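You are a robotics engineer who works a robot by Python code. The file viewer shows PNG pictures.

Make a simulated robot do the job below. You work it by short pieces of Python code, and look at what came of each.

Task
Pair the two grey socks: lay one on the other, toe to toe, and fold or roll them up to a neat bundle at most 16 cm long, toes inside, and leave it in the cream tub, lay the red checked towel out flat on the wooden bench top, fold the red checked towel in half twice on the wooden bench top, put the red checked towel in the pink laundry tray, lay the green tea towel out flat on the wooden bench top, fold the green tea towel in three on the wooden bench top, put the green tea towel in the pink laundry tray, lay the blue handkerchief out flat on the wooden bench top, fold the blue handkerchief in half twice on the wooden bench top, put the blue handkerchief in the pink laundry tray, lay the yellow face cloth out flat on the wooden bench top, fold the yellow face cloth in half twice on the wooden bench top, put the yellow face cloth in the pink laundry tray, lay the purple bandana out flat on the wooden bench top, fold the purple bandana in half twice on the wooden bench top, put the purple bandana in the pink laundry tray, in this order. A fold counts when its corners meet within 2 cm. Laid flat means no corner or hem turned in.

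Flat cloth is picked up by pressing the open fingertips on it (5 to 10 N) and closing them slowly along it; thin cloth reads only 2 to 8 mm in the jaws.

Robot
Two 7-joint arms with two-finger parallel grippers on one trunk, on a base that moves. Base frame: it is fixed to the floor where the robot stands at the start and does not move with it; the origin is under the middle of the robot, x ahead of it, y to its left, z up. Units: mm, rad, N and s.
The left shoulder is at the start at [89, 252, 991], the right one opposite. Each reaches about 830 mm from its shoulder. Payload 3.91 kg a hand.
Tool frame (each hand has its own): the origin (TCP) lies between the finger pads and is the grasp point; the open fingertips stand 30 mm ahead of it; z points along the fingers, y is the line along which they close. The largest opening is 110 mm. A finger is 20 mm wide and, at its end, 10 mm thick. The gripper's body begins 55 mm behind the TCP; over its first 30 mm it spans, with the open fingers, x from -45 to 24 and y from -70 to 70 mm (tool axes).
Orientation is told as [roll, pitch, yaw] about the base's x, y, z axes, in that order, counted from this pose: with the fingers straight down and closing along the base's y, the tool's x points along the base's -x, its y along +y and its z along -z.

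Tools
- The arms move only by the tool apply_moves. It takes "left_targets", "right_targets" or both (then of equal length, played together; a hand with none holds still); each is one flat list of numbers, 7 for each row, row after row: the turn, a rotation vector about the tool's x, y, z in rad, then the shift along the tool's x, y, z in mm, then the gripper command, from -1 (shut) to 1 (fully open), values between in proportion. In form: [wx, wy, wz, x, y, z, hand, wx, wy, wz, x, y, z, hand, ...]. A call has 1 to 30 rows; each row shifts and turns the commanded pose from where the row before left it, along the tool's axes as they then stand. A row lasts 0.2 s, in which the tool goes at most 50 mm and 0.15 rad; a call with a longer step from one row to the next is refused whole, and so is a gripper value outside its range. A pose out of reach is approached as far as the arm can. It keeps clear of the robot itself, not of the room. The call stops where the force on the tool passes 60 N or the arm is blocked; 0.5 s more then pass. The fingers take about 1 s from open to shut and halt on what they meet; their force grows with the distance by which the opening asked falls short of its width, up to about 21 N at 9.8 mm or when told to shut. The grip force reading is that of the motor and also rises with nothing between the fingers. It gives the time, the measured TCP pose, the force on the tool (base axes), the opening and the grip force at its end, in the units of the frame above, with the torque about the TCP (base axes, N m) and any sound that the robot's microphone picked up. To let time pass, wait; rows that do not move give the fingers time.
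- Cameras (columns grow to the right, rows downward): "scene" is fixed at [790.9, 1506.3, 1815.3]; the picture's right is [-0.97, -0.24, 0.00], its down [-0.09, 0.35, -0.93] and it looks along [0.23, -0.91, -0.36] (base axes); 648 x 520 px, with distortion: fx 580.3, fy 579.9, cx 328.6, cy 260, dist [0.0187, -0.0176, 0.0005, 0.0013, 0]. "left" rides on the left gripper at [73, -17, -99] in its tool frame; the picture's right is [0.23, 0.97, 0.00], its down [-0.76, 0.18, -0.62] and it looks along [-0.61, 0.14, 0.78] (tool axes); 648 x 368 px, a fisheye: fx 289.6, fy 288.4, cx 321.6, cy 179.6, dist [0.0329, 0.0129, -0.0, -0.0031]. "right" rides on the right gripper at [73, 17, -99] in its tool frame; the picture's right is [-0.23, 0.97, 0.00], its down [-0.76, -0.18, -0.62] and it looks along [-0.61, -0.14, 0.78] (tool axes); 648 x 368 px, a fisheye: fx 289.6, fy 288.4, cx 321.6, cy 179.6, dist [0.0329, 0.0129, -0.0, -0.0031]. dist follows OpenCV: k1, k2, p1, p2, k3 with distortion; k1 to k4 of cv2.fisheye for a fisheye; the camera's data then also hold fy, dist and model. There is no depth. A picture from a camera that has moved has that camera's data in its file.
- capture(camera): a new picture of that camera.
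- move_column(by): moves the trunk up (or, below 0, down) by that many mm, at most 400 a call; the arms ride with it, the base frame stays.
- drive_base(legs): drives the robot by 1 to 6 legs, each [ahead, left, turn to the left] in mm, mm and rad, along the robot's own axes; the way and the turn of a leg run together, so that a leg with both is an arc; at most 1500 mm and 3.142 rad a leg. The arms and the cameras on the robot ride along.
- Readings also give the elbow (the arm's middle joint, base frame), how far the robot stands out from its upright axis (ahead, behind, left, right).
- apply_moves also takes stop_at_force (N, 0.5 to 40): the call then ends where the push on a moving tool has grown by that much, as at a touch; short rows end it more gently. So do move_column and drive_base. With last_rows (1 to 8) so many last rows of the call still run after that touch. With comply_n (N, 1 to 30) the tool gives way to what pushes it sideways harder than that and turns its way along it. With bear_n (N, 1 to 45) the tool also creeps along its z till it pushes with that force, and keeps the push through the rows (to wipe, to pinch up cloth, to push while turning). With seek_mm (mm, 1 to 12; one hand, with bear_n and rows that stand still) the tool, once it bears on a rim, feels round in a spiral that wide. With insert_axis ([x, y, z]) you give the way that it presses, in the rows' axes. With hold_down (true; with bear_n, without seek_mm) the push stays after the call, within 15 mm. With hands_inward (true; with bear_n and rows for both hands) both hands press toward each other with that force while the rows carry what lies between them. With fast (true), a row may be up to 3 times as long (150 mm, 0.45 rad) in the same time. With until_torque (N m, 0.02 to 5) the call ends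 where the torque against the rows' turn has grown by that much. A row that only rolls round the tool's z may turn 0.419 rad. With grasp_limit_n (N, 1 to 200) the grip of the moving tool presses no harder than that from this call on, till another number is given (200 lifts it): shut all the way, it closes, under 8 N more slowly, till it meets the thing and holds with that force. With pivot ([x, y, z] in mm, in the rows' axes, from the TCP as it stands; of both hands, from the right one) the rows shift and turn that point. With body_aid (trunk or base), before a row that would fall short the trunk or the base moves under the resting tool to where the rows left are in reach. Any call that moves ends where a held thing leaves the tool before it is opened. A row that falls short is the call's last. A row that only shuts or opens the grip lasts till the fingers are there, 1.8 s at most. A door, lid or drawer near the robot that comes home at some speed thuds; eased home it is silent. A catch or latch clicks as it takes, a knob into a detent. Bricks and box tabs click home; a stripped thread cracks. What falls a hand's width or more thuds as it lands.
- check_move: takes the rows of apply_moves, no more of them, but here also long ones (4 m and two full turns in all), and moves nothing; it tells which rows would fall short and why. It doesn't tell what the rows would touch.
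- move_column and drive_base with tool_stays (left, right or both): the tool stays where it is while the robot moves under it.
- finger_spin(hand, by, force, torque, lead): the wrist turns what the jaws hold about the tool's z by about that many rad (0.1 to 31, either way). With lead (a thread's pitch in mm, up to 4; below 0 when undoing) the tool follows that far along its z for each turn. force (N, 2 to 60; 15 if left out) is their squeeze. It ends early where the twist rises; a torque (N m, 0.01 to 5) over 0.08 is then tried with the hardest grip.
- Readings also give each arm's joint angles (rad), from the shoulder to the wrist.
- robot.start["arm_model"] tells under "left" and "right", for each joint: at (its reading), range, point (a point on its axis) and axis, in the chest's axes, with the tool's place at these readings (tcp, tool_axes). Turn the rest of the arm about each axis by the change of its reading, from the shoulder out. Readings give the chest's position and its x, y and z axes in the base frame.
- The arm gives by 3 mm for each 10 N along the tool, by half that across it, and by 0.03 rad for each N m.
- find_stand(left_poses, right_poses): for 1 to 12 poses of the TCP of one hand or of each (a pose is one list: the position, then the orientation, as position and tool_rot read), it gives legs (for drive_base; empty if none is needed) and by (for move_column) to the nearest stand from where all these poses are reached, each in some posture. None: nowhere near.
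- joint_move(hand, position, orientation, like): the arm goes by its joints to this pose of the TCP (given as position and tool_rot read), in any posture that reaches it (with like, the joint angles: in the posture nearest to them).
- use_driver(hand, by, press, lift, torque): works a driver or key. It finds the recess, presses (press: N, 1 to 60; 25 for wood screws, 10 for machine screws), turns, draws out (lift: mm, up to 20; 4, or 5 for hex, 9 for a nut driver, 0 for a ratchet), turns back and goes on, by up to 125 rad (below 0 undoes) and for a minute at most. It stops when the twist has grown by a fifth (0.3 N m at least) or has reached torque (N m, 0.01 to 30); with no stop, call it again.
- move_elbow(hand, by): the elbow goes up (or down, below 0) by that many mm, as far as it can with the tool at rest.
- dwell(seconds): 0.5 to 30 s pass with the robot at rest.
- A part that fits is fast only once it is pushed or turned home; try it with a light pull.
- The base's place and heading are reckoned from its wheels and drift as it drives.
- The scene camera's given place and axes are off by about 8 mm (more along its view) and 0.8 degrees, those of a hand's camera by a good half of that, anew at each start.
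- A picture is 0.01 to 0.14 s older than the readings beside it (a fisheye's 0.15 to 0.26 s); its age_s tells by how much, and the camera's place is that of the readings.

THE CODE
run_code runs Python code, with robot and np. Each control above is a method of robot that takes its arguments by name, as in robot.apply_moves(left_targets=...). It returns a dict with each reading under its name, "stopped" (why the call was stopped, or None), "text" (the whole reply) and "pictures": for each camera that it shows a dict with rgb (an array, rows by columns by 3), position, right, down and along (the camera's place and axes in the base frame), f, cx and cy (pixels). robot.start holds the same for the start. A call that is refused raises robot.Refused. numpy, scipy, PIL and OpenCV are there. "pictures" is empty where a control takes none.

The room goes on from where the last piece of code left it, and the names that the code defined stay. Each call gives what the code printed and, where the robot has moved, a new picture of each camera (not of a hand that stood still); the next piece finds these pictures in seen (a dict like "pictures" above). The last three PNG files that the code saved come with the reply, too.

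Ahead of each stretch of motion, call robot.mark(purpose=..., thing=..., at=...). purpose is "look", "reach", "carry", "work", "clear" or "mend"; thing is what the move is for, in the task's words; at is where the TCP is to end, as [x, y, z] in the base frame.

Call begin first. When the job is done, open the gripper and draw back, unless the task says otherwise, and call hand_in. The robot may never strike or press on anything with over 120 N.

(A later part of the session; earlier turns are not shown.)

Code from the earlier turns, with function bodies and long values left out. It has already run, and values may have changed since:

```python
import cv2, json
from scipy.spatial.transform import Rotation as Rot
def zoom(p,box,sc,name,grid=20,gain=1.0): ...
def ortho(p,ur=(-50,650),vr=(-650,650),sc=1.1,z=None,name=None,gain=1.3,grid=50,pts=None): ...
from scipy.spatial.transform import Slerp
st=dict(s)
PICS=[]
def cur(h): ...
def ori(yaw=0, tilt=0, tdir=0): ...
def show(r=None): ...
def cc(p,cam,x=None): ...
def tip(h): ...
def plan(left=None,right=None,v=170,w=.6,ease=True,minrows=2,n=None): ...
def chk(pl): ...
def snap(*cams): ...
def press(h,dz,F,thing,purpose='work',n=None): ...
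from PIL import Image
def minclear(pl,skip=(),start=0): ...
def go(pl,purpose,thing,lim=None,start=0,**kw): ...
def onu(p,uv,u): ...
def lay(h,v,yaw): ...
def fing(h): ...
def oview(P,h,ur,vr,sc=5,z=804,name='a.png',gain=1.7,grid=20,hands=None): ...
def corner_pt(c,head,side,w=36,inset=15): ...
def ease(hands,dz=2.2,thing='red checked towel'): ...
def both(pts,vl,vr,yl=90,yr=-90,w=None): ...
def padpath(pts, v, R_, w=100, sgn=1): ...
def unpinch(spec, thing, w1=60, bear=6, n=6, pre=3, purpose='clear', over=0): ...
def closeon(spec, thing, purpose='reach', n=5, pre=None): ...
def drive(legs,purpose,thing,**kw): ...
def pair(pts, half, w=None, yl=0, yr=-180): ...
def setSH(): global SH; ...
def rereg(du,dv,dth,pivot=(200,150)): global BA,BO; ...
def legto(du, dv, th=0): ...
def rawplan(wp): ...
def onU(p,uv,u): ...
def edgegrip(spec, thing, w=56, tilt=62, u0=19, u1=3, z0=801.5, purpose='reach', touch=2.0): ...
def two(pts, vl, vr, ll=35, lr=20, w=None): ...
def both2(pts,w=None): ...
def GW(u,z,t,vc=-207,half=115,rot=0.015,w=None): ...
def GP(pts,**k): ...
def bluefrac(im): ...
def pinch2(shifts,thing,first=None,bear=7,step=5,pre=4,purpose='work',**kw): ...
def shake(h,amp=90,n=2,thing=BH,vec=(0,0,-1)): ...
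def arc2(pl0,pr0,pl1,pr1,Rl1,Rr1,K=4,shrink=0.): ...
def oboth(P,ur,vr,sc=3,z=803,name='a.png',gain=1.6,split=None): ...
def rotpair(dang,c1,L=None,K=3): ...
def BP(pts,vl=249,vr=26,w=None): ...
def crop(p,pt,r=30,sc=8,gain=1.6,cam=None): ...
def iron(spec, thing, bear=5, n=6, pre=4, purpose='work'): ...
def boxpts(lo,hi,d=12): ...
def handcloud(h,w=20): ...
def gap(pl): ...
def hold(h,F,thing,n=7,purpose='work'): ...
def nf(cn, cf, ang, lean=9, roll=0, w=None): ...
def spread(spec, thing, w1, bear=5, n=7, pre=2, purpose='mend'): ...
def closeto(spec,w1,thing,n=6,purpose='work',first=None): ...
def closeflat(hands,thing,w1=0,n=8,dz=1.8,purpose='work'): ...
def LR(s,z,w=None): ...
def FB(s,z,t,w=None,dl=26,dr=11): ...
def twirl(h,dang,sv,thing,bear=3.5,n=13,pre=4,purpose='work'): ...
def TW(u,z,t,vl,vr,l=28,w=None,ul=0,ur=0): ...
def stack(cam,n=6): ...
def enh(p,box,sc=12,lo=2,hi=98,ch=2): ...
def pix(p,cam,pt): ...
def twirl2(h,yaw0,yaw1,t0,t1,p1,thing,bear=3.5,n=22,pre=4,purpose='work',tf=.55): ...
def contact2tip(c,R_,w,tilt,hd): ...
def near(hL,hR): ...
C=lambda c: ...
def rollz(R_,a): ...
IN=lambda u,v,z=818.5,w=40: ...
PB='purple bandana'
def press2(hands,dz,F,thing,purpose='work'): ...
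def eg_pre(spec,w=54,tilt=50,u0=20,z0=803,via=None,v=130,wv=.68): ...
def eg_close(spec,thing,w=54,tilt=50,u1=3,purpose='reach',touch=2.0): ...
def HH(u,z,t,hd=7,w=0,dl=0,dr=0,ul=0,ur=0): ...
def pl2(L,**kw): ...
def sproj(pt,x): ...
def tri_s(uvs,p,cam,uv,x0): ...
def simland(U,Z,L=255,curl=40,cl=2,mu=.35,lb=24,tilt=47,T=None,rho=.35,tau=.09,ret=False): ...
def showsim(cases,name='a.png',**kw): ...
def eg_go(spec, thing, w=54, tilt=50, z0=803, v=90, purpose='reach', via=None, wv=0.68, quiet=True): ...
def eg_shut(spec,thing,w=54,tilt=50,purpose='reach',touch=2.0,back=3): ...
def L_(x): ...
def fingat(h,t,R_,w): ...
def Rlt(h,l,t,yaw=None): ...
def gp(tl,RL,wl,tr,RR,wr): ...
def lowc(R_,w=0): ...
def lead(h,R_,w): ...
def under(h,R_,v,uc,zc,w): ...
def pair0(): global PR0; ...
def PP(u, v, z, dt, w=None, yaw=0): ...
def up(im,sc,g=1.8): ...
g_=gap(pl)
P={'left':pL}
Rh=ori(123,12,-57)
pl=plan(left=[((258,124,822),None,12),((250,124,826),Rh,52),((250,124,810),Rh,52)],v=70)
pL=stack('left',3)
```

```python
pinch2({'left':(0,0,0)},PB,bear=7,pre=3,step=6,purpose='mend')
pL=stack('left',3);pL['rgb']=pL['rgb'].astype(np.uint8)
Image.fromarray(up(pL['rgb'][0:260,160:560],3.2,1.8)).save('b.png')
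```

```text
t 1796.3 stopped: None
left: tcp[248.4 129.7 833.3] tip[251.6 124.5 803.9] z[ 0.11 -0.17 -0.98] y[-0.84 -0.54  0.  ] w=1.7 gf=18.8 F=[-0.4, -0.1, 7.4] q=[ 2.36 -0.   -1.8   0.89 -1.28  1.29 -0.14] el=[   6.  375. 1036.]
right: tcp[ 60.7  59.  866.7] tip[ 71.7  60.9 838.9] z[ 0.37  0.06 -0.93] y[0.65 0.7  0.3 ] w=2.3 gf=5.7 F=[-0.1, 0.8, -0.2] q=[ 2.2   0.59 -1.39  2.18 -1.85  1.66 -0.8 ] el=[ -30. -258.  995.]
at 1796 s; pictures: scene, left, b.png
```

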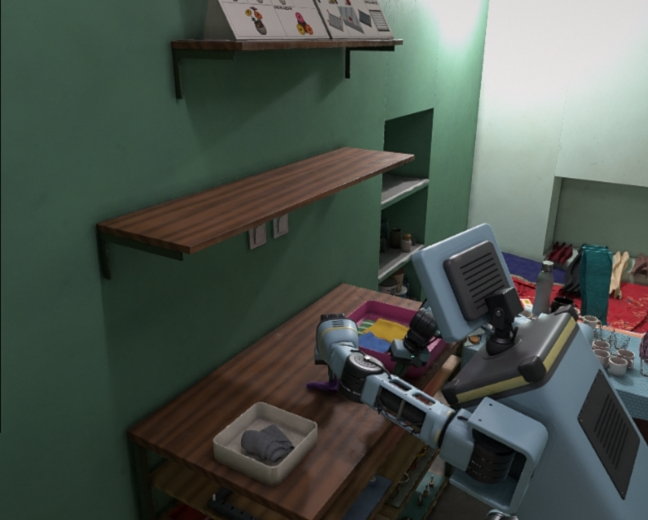

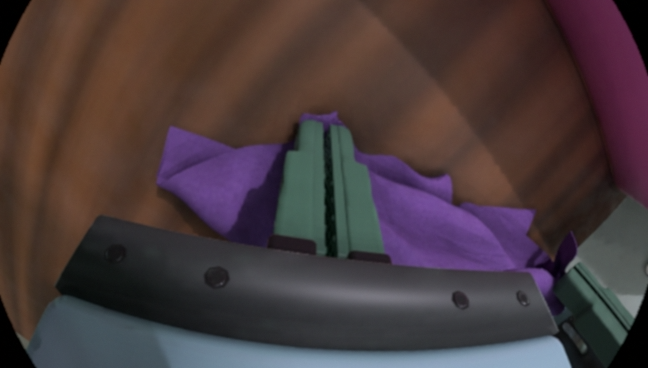

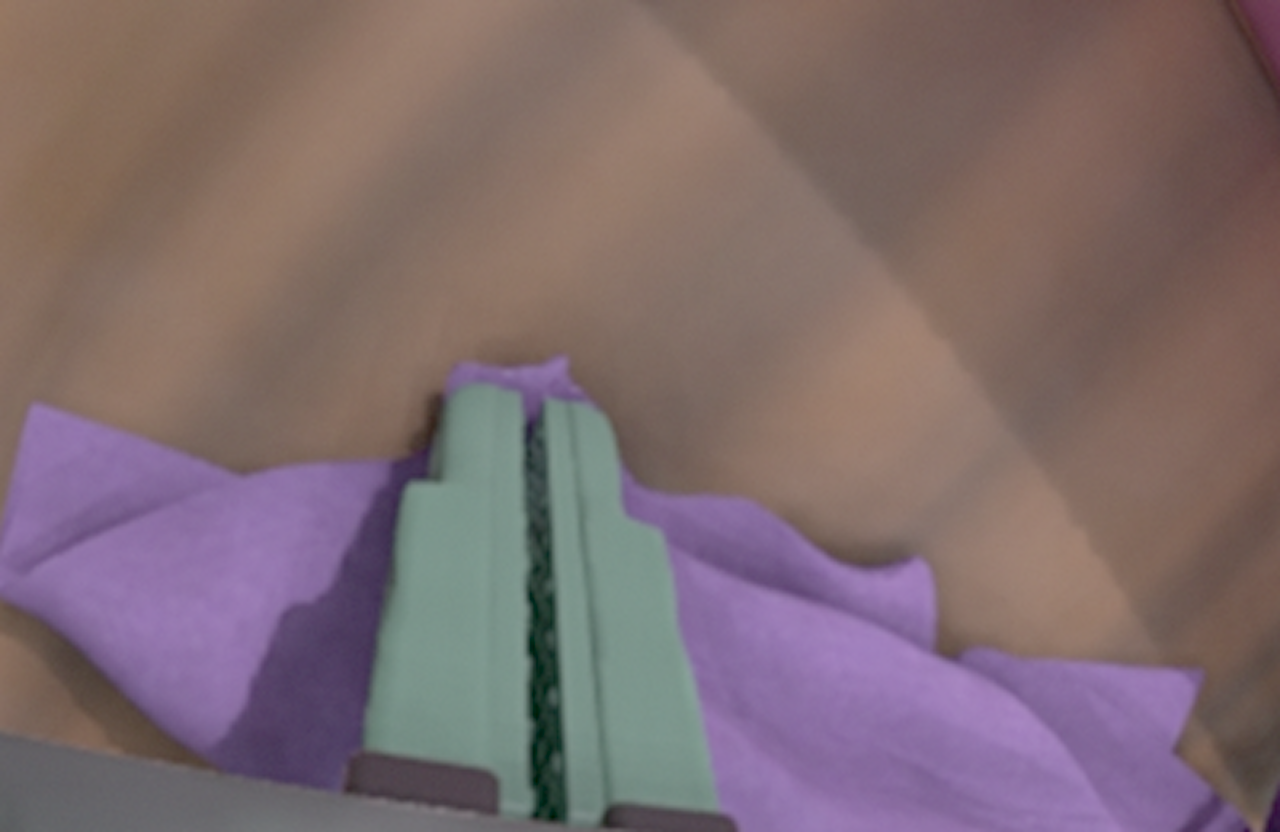

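```python
pl=plan(left=[((248,128,840),Rh,0),((225,180,910),ori(108,16,-55),0),((185,240,925),ori(92,20,-50),0)],right=[((74,61,842),None,0),((84,58,860),None,0),((95,52,880),None,0)],v=130,w=.6)
g_=gap(pl);print(g_,minclear(pl));assert min(g_)>20
go(pl,'work',PB)
pL=stack('left',4);pR=stack('right',4);pS=stack('scene',6)
for q in(pL,pR,pS): q['rgb']=q['rgb'].astype(np.uint8)
P={'left':pL,'right':pR};PICS.append((P,dict(st)))
Image.fromarray(up(pL['rgb'][0:240,130:600],2.8,1.8)).save('b.png')
Image.fromarray(up(pR['rgb'][0:200,240:640],3.2,1.8)).save('a.png')
zoom(pS,(280,320,420,440),7,'c.png',gain=1.9,grid=10)
```

```text
[77, 71, 68, 66, 73, 82, 87, 97, 95, 94] {('left', 'reach'): 602, ('left', 'ftip'): 7.8, ('right', 'trayN'): 48, ('right', 'reach'): 378, ('right', 'ftip'): 33.1, ('right', 'trayL'): 48}
{'l.reach': 602, 'l.ftip': 7.8, 'r.trayN': 48, 'r.reach': 378, 'r.ftip': 33.1, 'r.trayL': 48}
rows 10
t 1798.9 stopped: None
left: tcp[176.6 246.5 948.1] tip[183.3 238.4 920. ] z[ 0.22 -0.27 -0.94] y[-0.98 -0.06 -0.21] w=1.7 gf=19.1 F=[-2.5, -2.6, -2.0] q=[ 2.58  0.53 -1.69  1.59 -1.31  1.29 -0.48] el=[ -44.  549. 1096.]
right: tcp[ 86.6  50.1 907.1] tip[ 97.7  52.2 879.3] z[ 0.37  0.07 -0.93] y[0.65 0.69 0.31] w=3.8 gf=8.3 F=[2.3, 3.2, 0.4] q=[ 2.27  0.59 -1.33  2.08 -1.76  1.68 -0.9 ] el=[ -32. -262. 1014.]
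at 1799 s; pictures: scene, right, left, b.png, a.png, c.png
```

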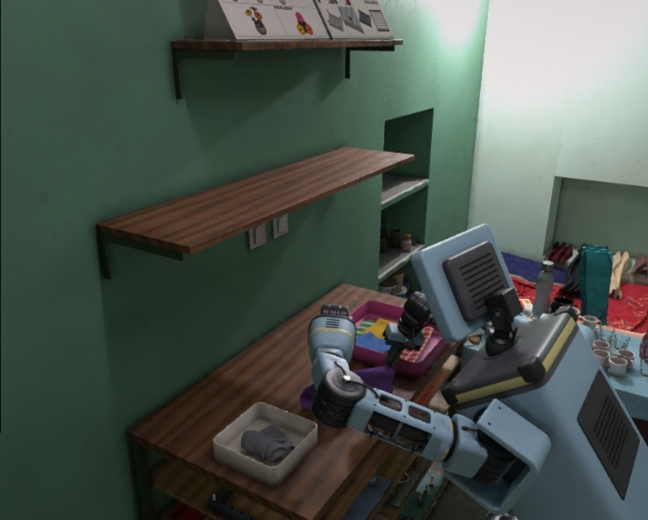

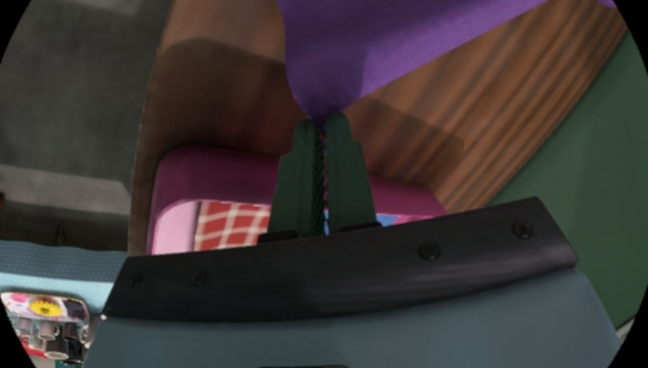

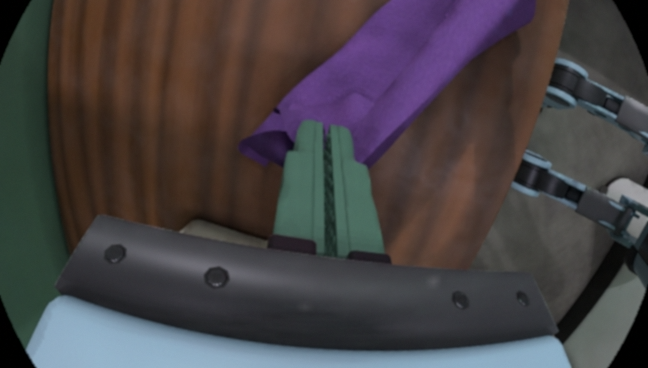

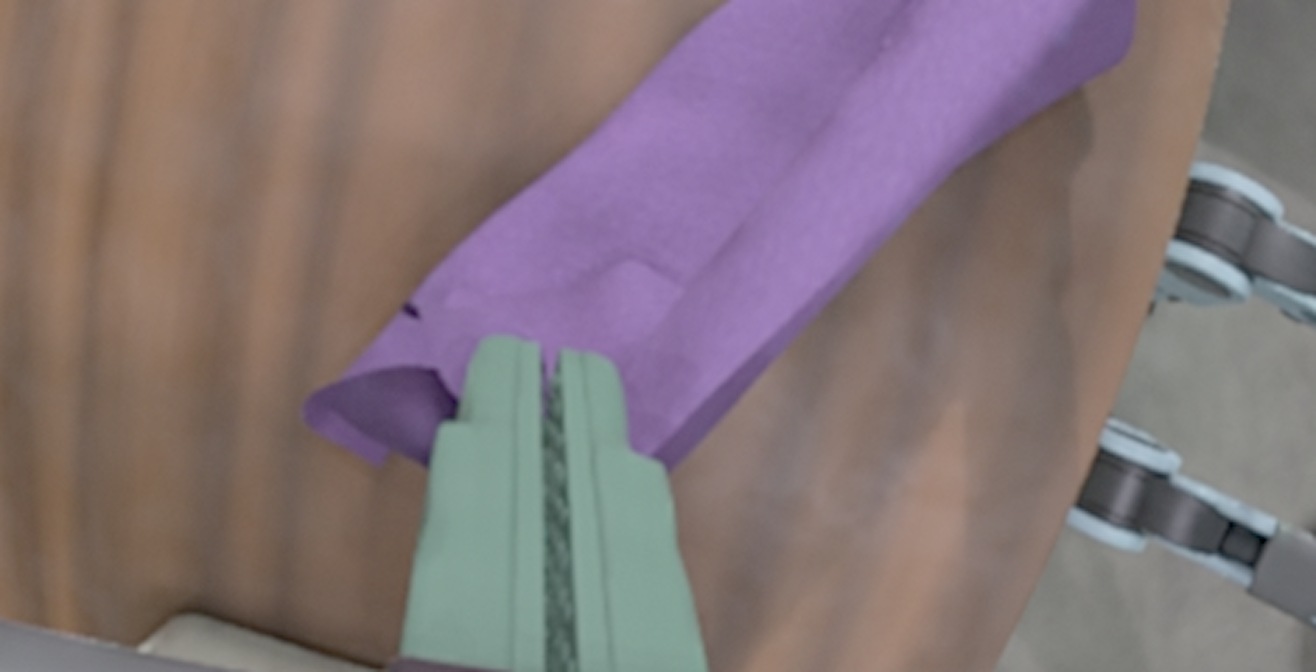

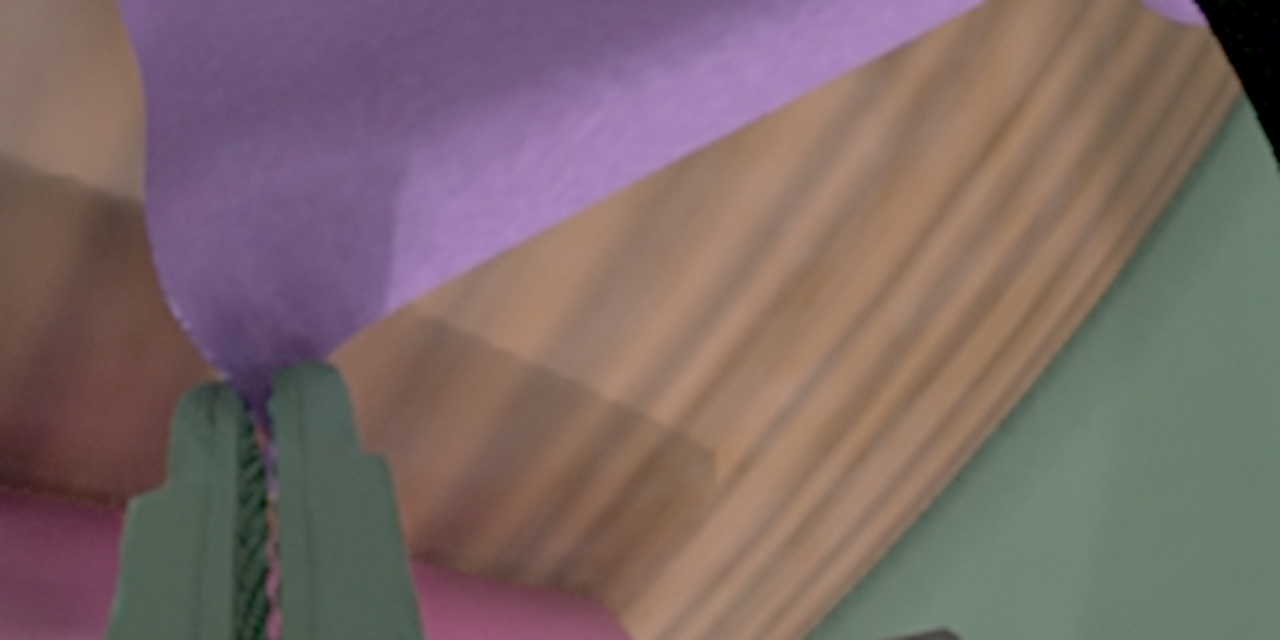

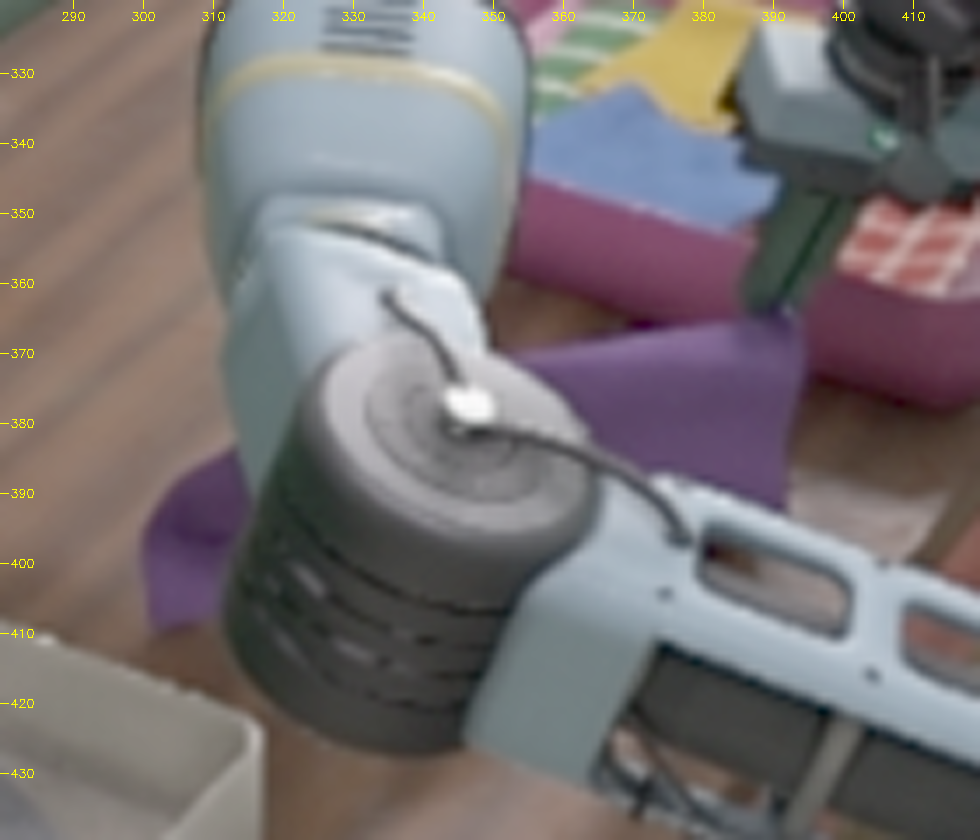

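```python
show()
P=snap()
Image.fromarray(np.vstack([up(P['left']['rgb'],2,1.4),up(P['right']['rgb'],2,1.4)])).save('a.png')
Image.fromarray(up(P['scene']['rgb'],2,1.3)).save('b.png')
```

```text
t 1798.9 stopped: None
left: tcp[176.6 246.5 948.1] tip[183.3 238.4 920. ] z[ 0.22 -0.27 -0.94] y[-0.98 -0.06 -0.21] w=1.7 gf=19.1 F=[-2.5, -2.6, -2.0] q=[ 2.58  0.53 -1.69  1.59 -1.31  1.29 -0.48] el=[ -44.  549. 1096.]
right: tcp[ 86.6  50.1 907.1] tip[ 97.7  52.2 879.3] z[ 0.37  0.07 -0.93] y[0.65 0.69 0.31] w=3.8 gf=8.3 F=[2.3, 3.2, 0.4] q=[ 2.27  0.59 -1.33  2.08 -1.76  1.68 -0.9 ] el=[ -32. -262. 1014.]
at 1799 s; pictures: a.png, b.png
```

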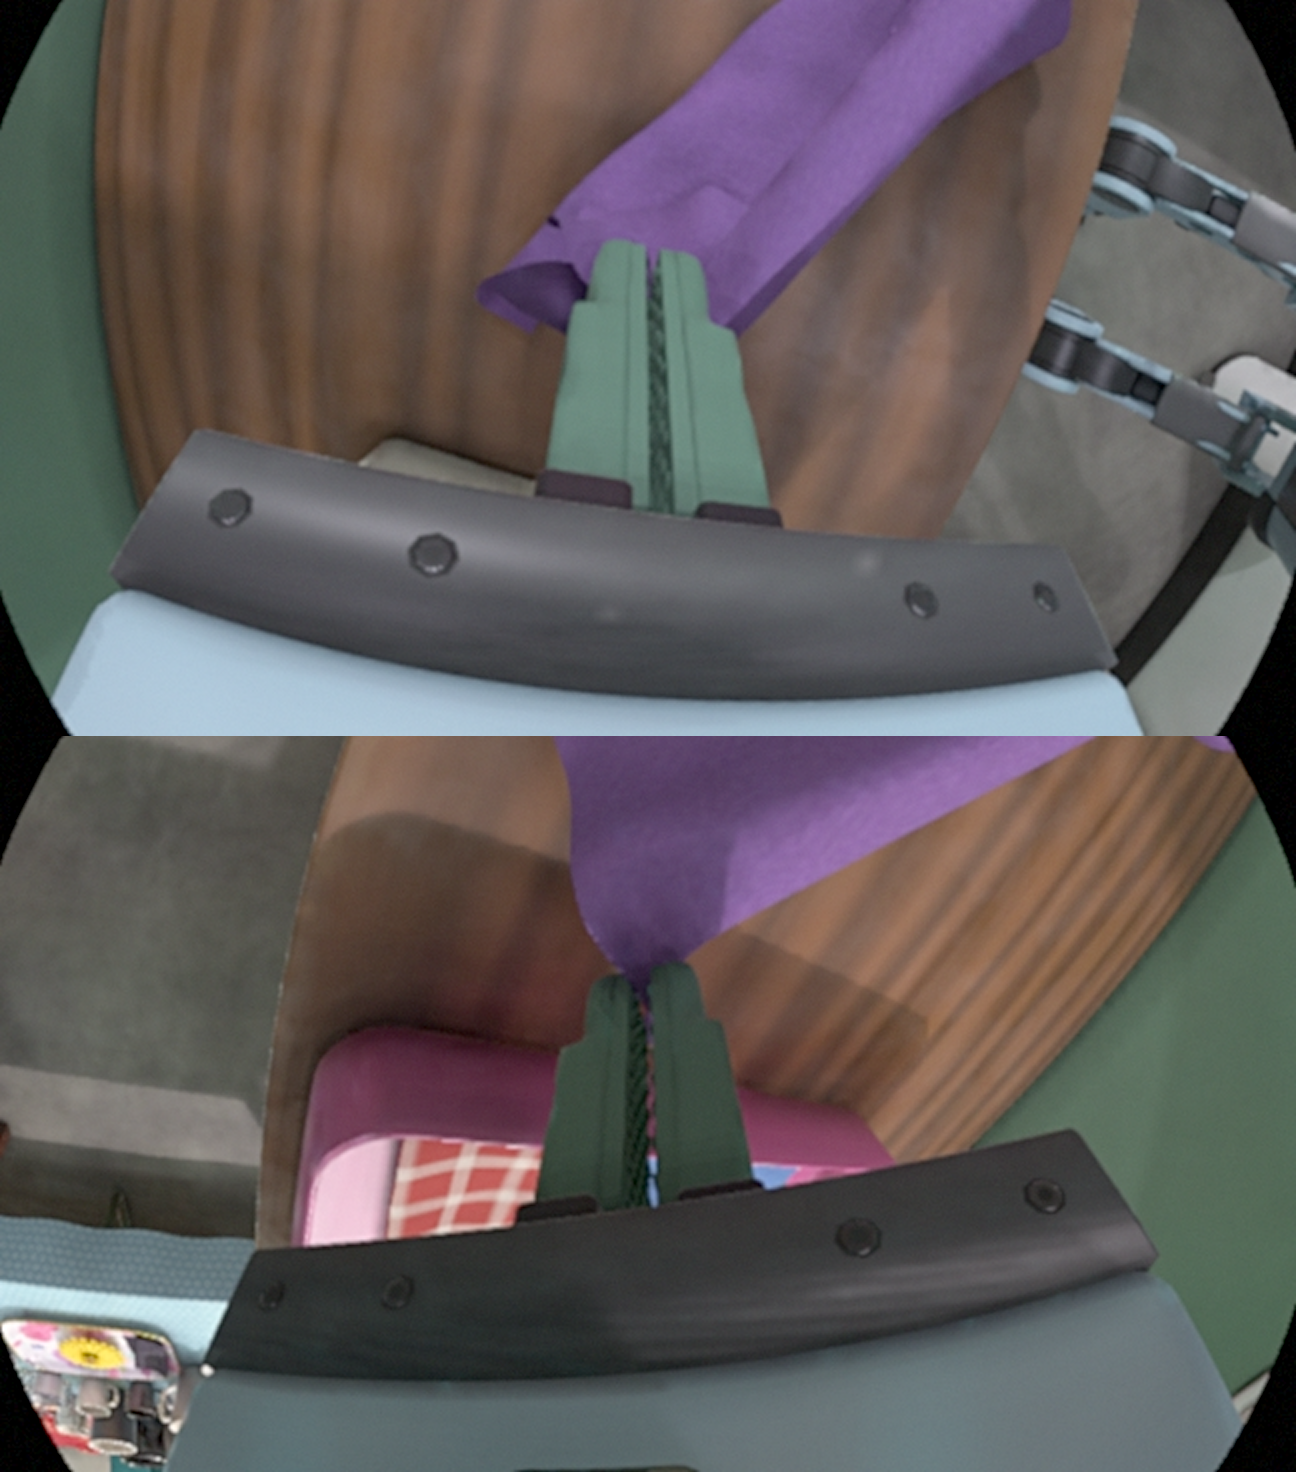

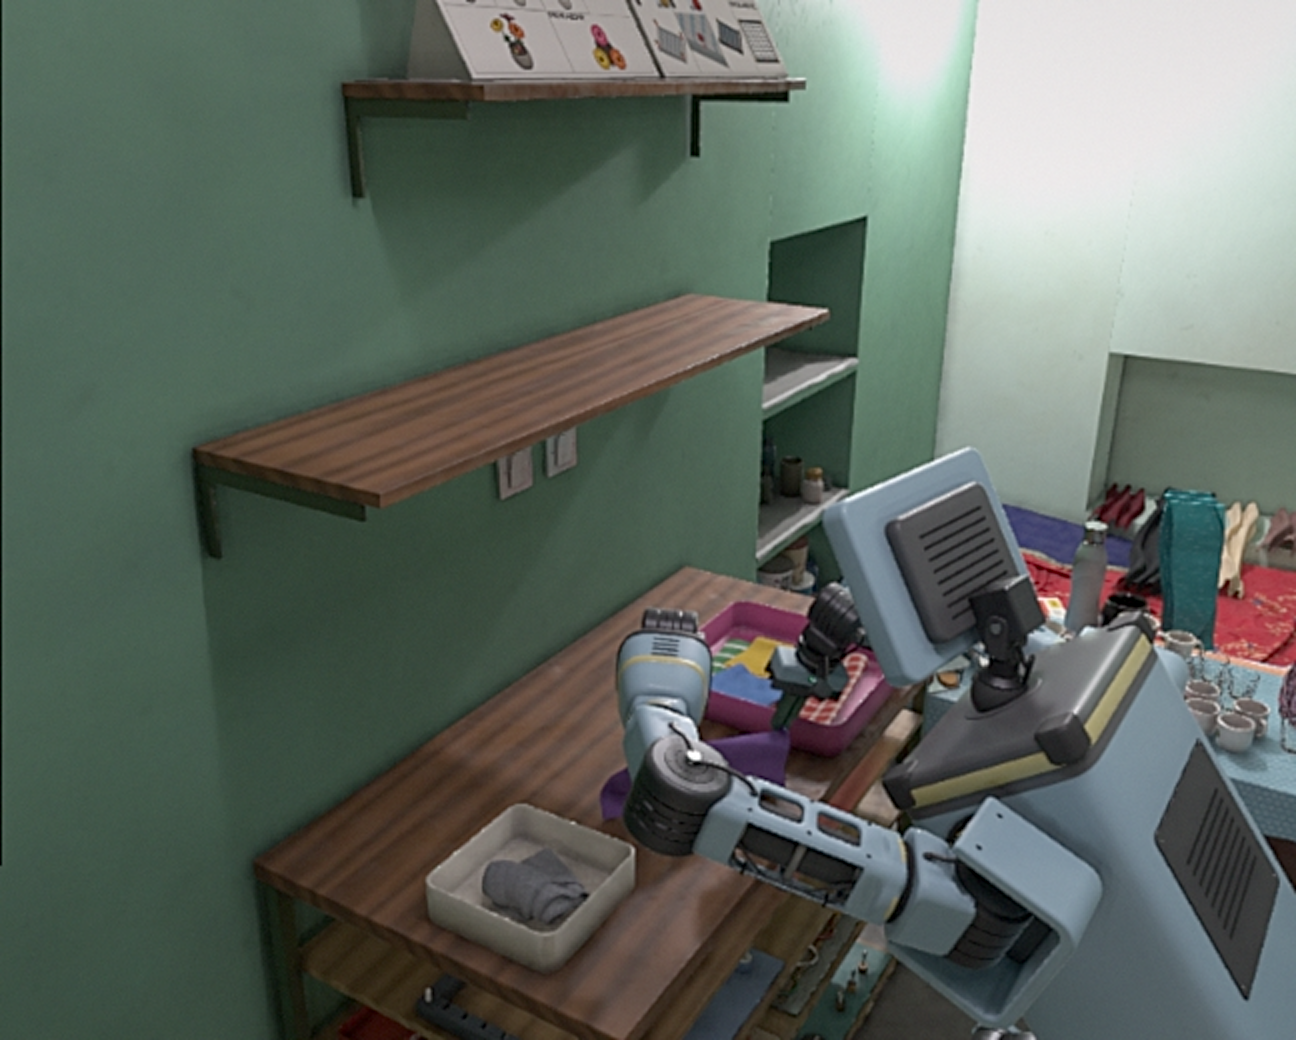

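```python
for i in range(len(PICS)-14,len(PICS)):
    o,s=PICS[i];print(i,s['time_s'],list(o.keys()),s['left_width'],s['right_width'])
ims=[]
seenT=[]
for i in range(len(PICS)-14,len(PICS)):
    o,s=PICS[i]
    if s['time_s'] in seenT or 'left' not in o or 'right' not in o: continue
    seenT.append(s['time_s'])
    a=np.hstack([up(o['left']['rgb'],1,1.4),up(o['right']['rgb'],1,1.4)]);a=np.ascontiguousarray(a);cv2.putText(a,f"{i} {s['time_s']}",(10,20),0,.6,(255,255,0),2);ims.append(a)
Image.fromarray(np.vstack(ims[-4:])).save('a.png');Image.fromarray(np.vstack(ims[-8:-4])).save('b.png')
```

```text
458 1698.7 ['left', 'right', 'scene'] 0.3 0.0
459 1715.4 ['left', 'right', 'scene'] 50.1 50.4
460 1717.1 ['left', 'right', 'scene'] 27.8 28.2
461 1719.0 ['left', 'right'] 3.1 4.8
462 1721.9 ['left', 'right', 'scene'] 3.1 3.5
463 1729.3 ['left', 'right', 'scene'] 3.1 3.5
464 1734.8 ['left', 'right'] 39.6 39.8
465 1757.0 ['left', 'right', 'scene'] 39.6 2.2
466 1761.4 ['left', 'right', 'scene'] 39.6 2.2
467 1766.2 ['left', 'right', 'scene'] 39.6 2.2
468 1773.6 ['left', 'right', 'scene'] 83.8 2.2
469 1777.0 ['left', 'right'] 95.9 2.4
470 1798.9 ['left', 'right'] 1.7 3.8
471 1798.9 ['left', 'right', 'scene'] 1.7 3.8
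at 1799 s; pictures: a.png, b.png
```

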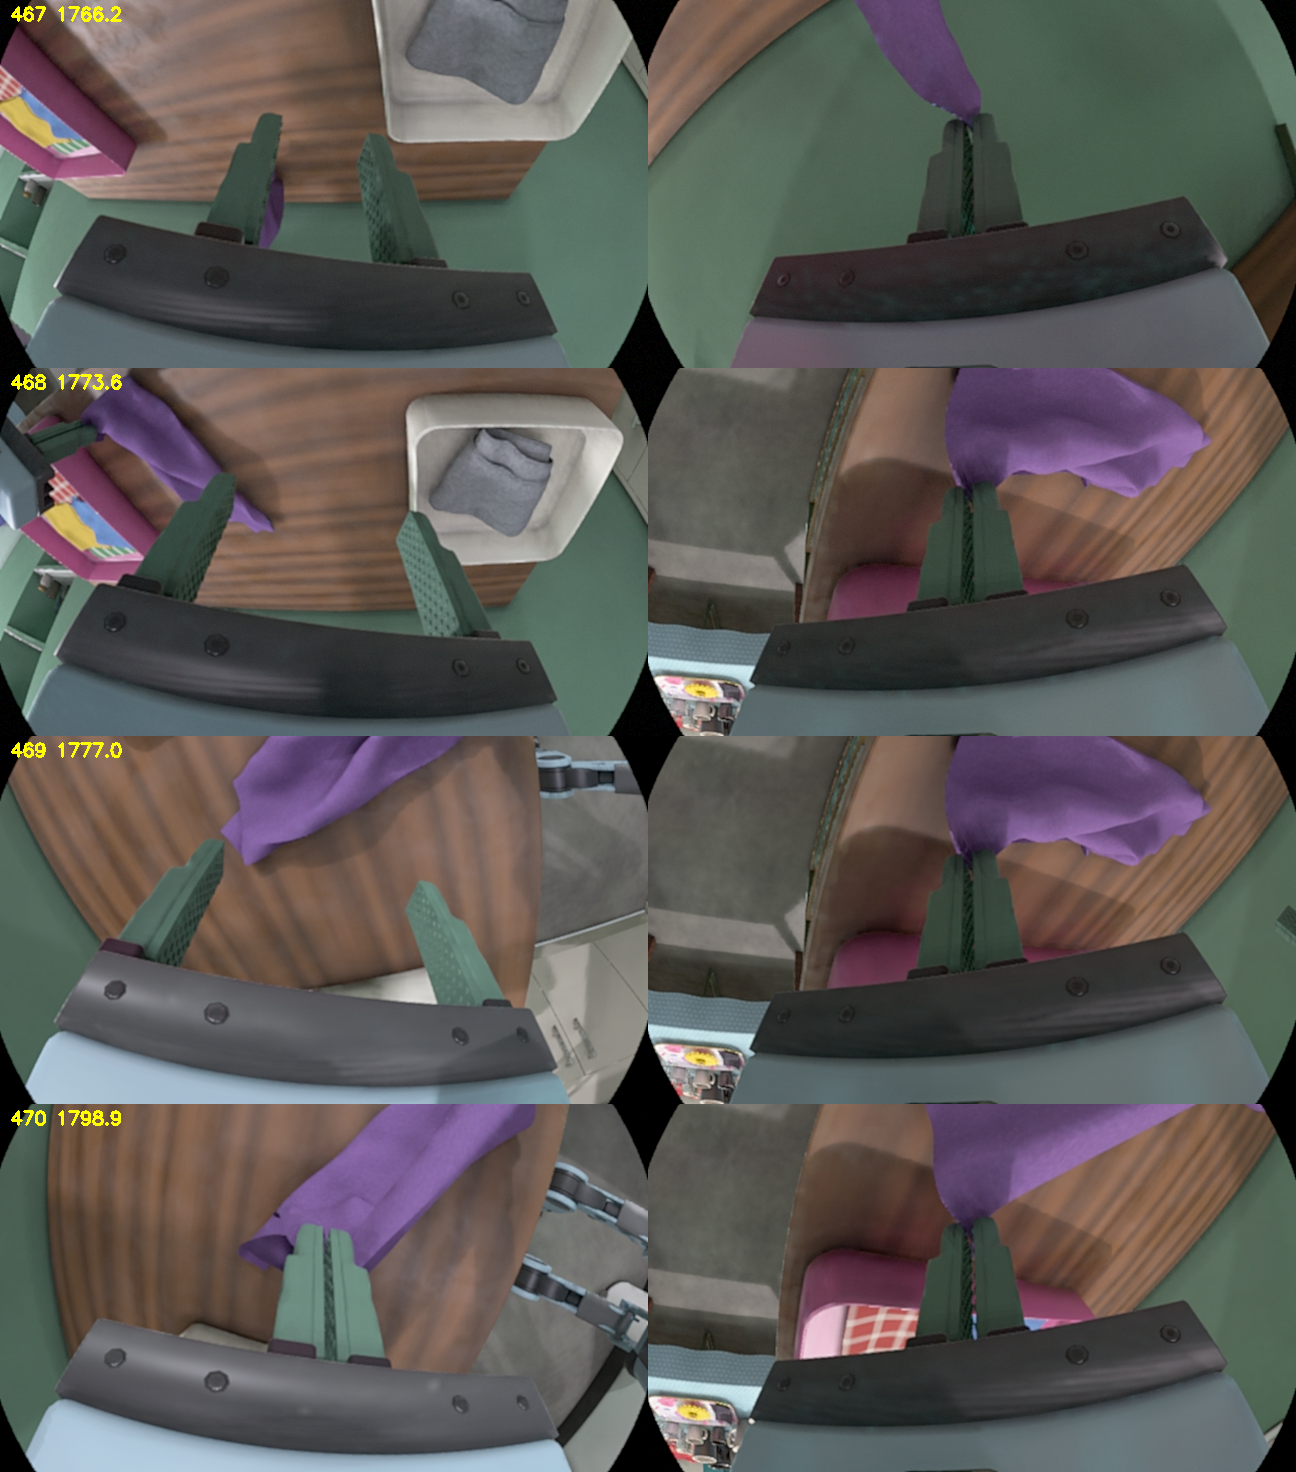

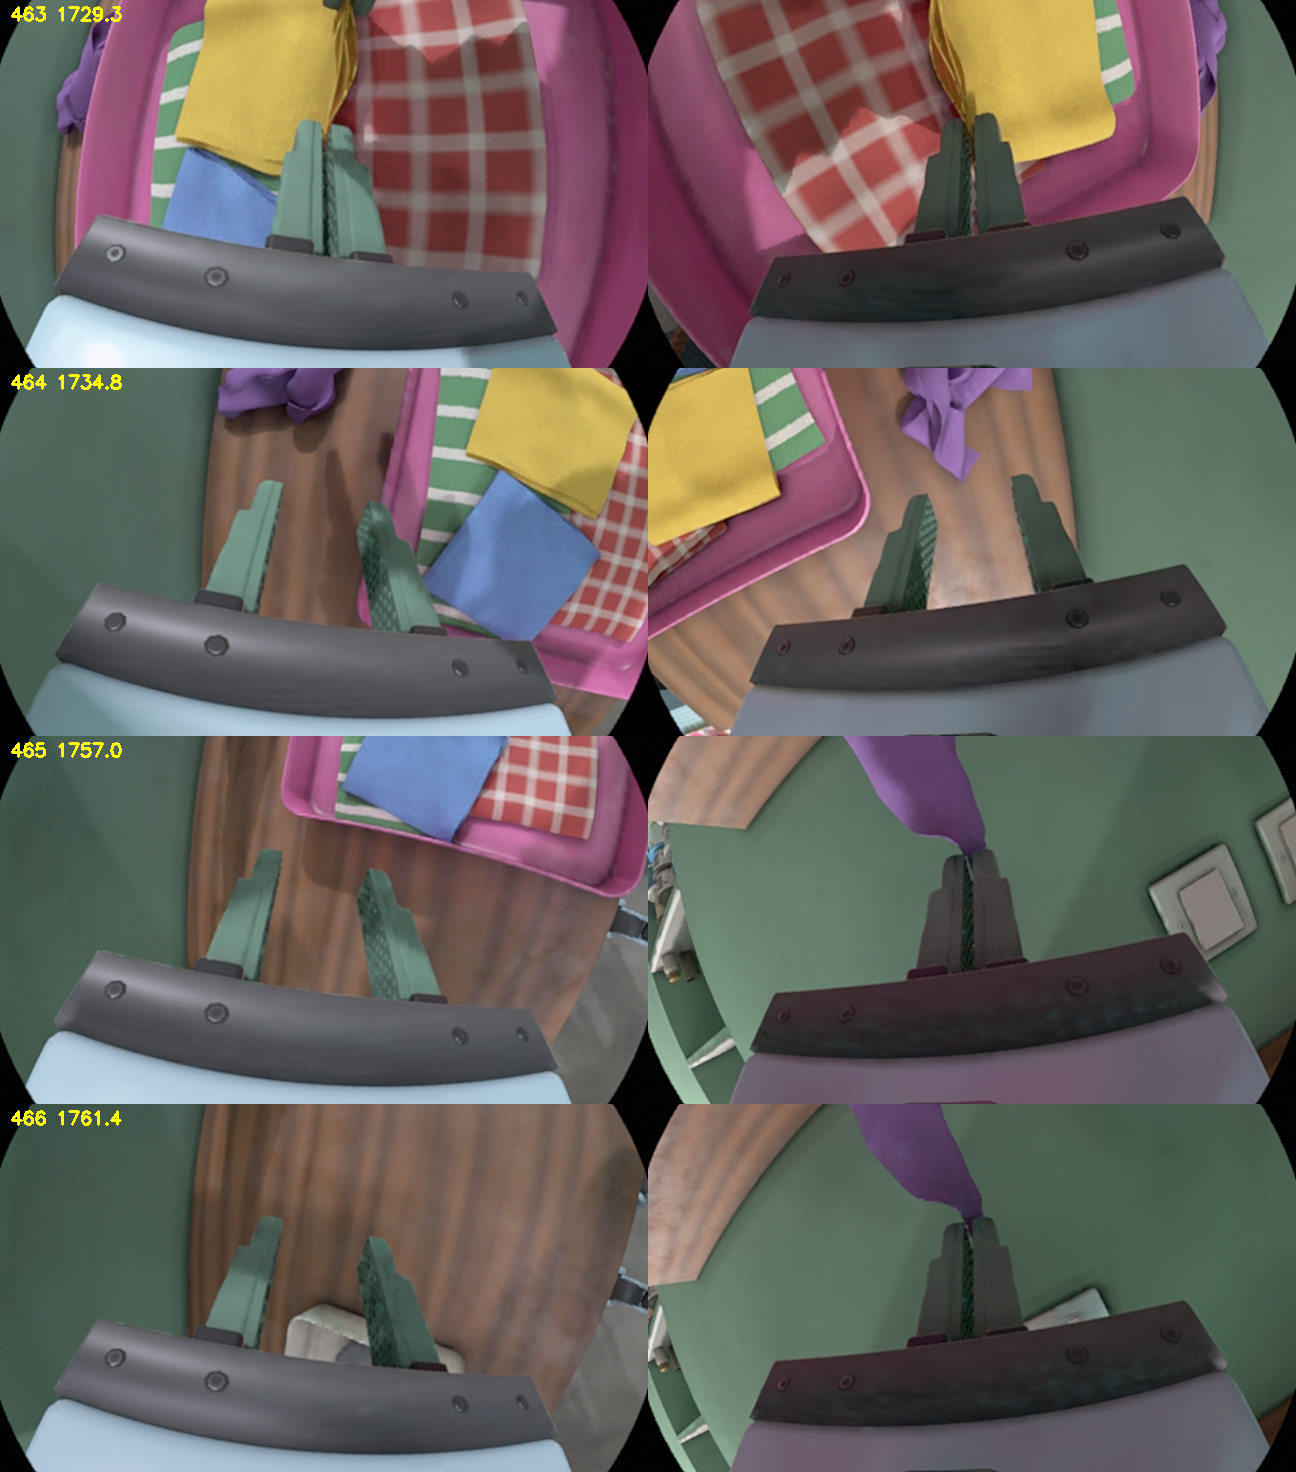

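```python
o,s=PICS[469];o2,s2=PICS[468]
a=ortho(cc(o['left'],'left'),(20,400),(-20,300),2,z=806,gain=1.6,grid=20)
b=ortho(cc(o2['left'],'left'),(20,400),(-20,300),2,z=806,gain=1.6,grid=20)
c=ortho(cc(o['right'],'right'),(20,400),(-20,300),2,z=806,gain=1.6,grid=20)
Image.fromarray(np.hstack([a,b,c])).save('a.png')
L=stack('left',8);R=stack('right',8)
Image.fromarray(up(L['rgb'][0:190,220:560],4,1.3)).save('b.png')
S=stack('scene',8);Image.fromarray(up(S['rgb'][320:440,280:440],7,1.6)).save('c.png')
import linecache
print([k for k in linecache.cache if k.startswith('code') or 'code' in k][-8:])
```

```text
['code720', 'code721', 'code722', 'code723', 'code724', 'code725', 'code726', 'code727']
at 1799 s; pictures: a.png, b.png, c.png
```

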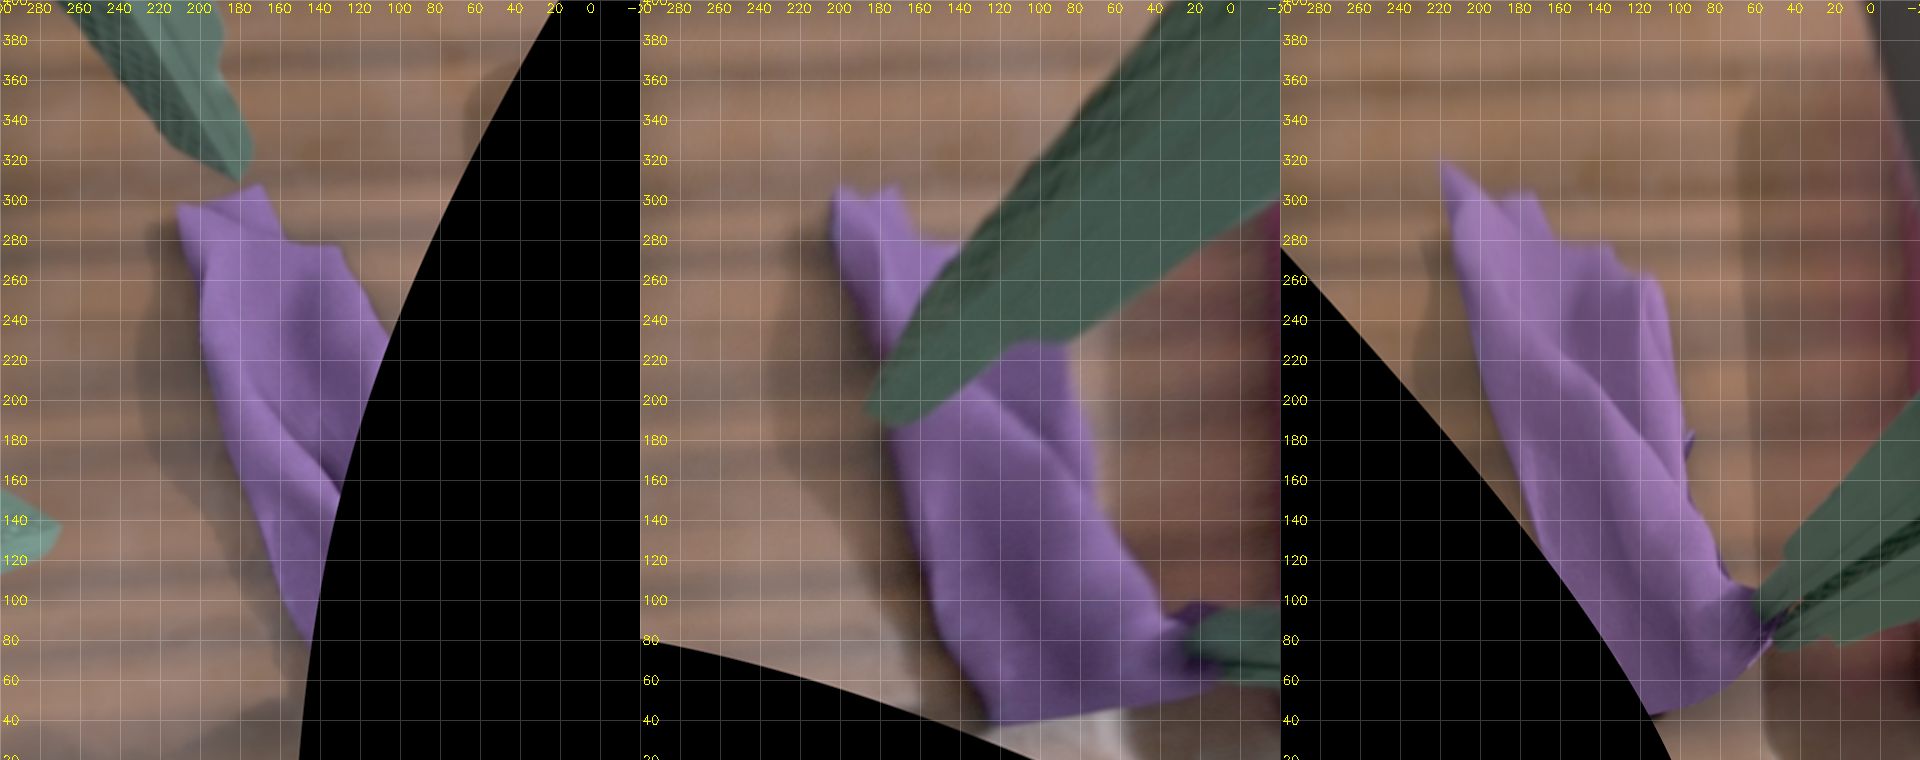

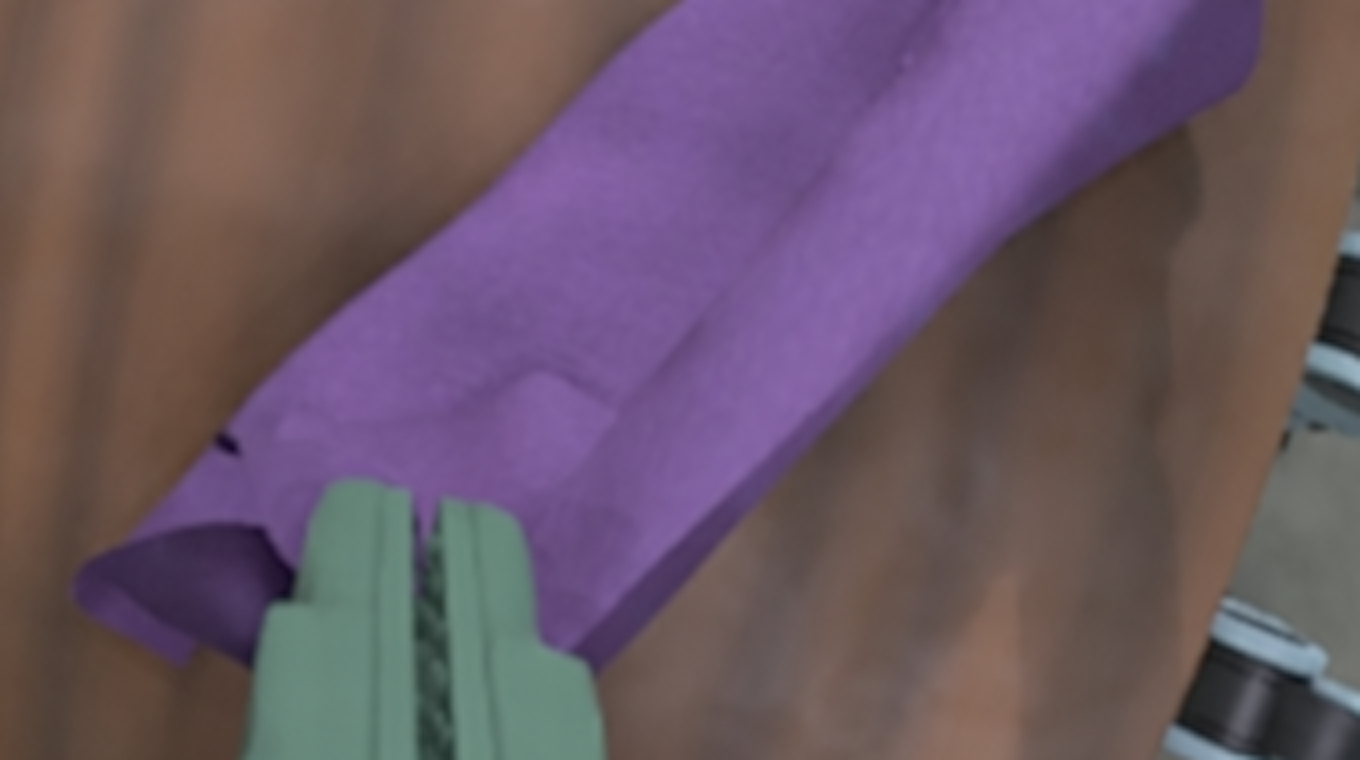

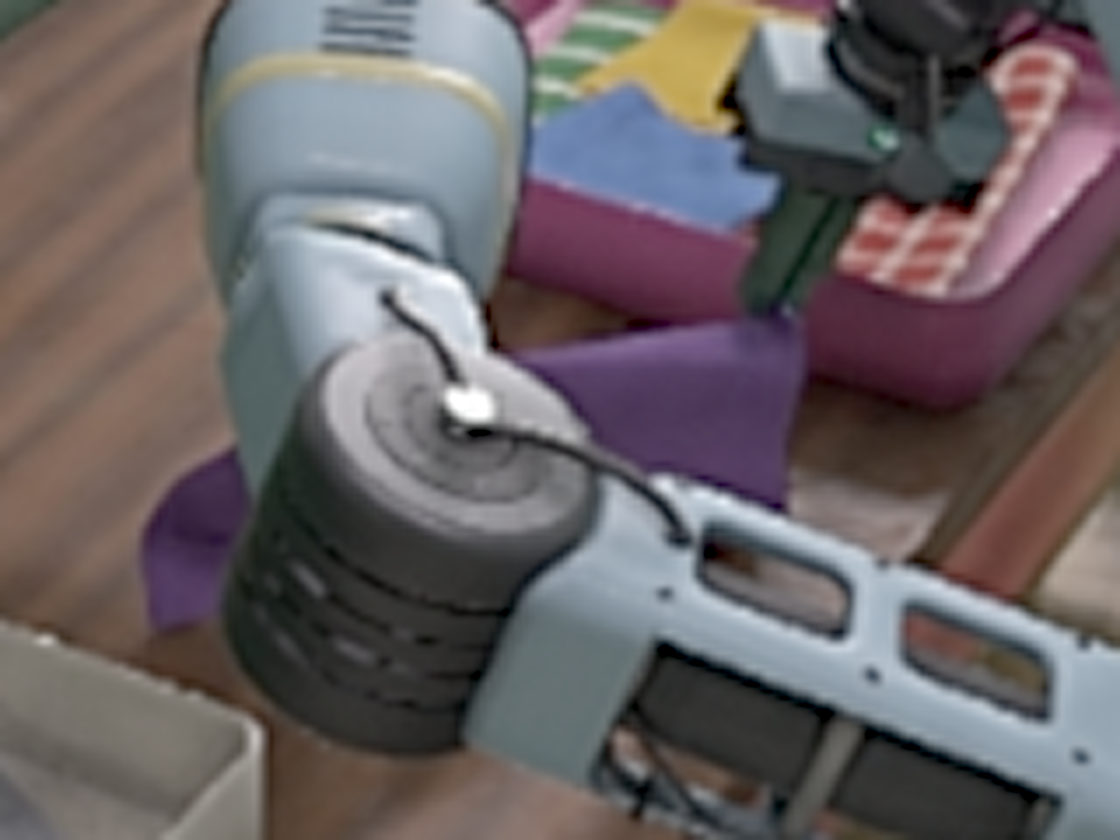

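```python
tl,tr=tip('left'),tip('right');RL0,RR0=cur('left')[1],cur('right')[1]
RL1,RR1=ori(83,57,-7),ori(-83,57,7)
sl=Slerp([0,1],Rot.from_matrix([RL0,RL1]));sr=Slerp([0,1],Rot.from_matrix([RR0,RR1]))
d0=(tl-tr);D0=np.linalg.norm(d0);d0/=D0;c0=(tl+tr)/2
Lw=[];Rw=[]
for s,c,D in[(.15,(152,147,930),201),(.5,(220,155,1010),199),(.8,(330,160,1070),199),(1,(417,162,1092),200)]:
    k=min(1,s*1.5);d=(1-k)*d0+k*np.array([0,1,0.]);d/=np.linalg.norm(d)
    Lw.append((np.array(c)+d*D/2,sl(s).as_matrix(),0));Rw.append((np.array(c)-d*D/2,sr(s).as_matrix(),0))
pl=plan(left=Lw,right=Rw,v=130,w=.5)
print(np.linalg.norm(pl['path']['left'][0]-pl['path']['right'][0],axis=1).round(),gap(pl),minclear(pl),chk(pl))
```

```text
[207. 204. 199. 198. 198. 198. 199. 199. 199. 199. 199. 199. 199. 199. 200. 200. 200.] [86, 79, 64, 49, 35, 27, 28, 29, 29, 29, 28, 28, 27, 27, 26, 26, 26] {('left', 'reach'): 613, ('right', 'reach'): 618} every row is in reach
at 1799 s; pictures: scene
```

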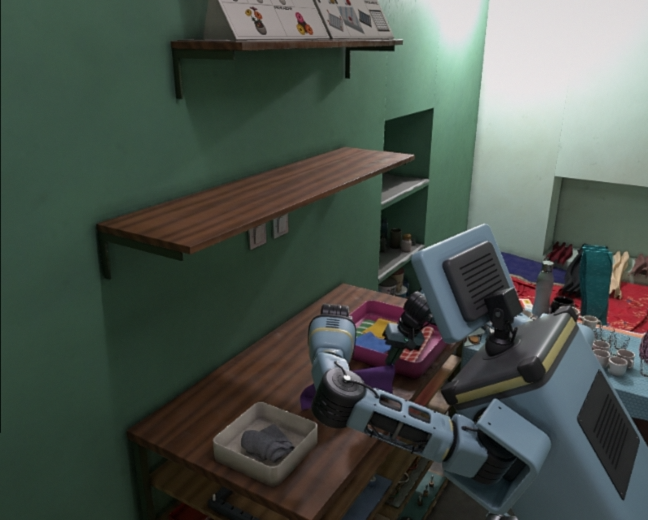

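```python
go(pl,'work',PB)
pL=stack('left',4);pR=stack('right',4);pS=stack('scene',8)
for q in(pL,pR,pS): q['rgb']=q['rgb'].astype(np.uint8)
P={'left':pL,'right':pR,'scene':pS};PICS.append((P,dict(st)))
Image.fromarray(np.vstack([up(pL['rgb'][:240],2,1.6),up(pR['rgb'][:240],2,1.6)])).save('b.png')
zoom(pS,(210,240,380,420),6,'c.png',gain=1.9,grid=10)
```

```text
{'l.reach': 613, 'r.reach': 618}
rows 17
t 1802.8 stopped: None
left: tcp[ 394.4  266.7 1107.3] tip[ 419.3  263.8 1090.8] z[ 0.83 -0.1  -0.55] y[-0.54  0.07 -0.84] w=1.7 gf=19.5 F=[0.3, -2.3, -1.1] q=[ 2.6   0.18 -1.63  0.78 -1.81  1.   -0.98] el=[ -19.  435. 1119.]
right: tcp[ 389.8   60.5 1105.4] tip[ 414.7   63.4 1089. ] z[ 0.83  0.1  -0.55] y[0.54 0.07 0.84] w=2.5 gf=6.4 F=[-0.2, 1.3, -0.2] q=[ 2.46  0.13 -1.24  0.79 -2.16  1.15 -1.01] el=[  -3. -113. 1083.]
at 1803 s; pictures: scene, right, left, b.png, c.png
```

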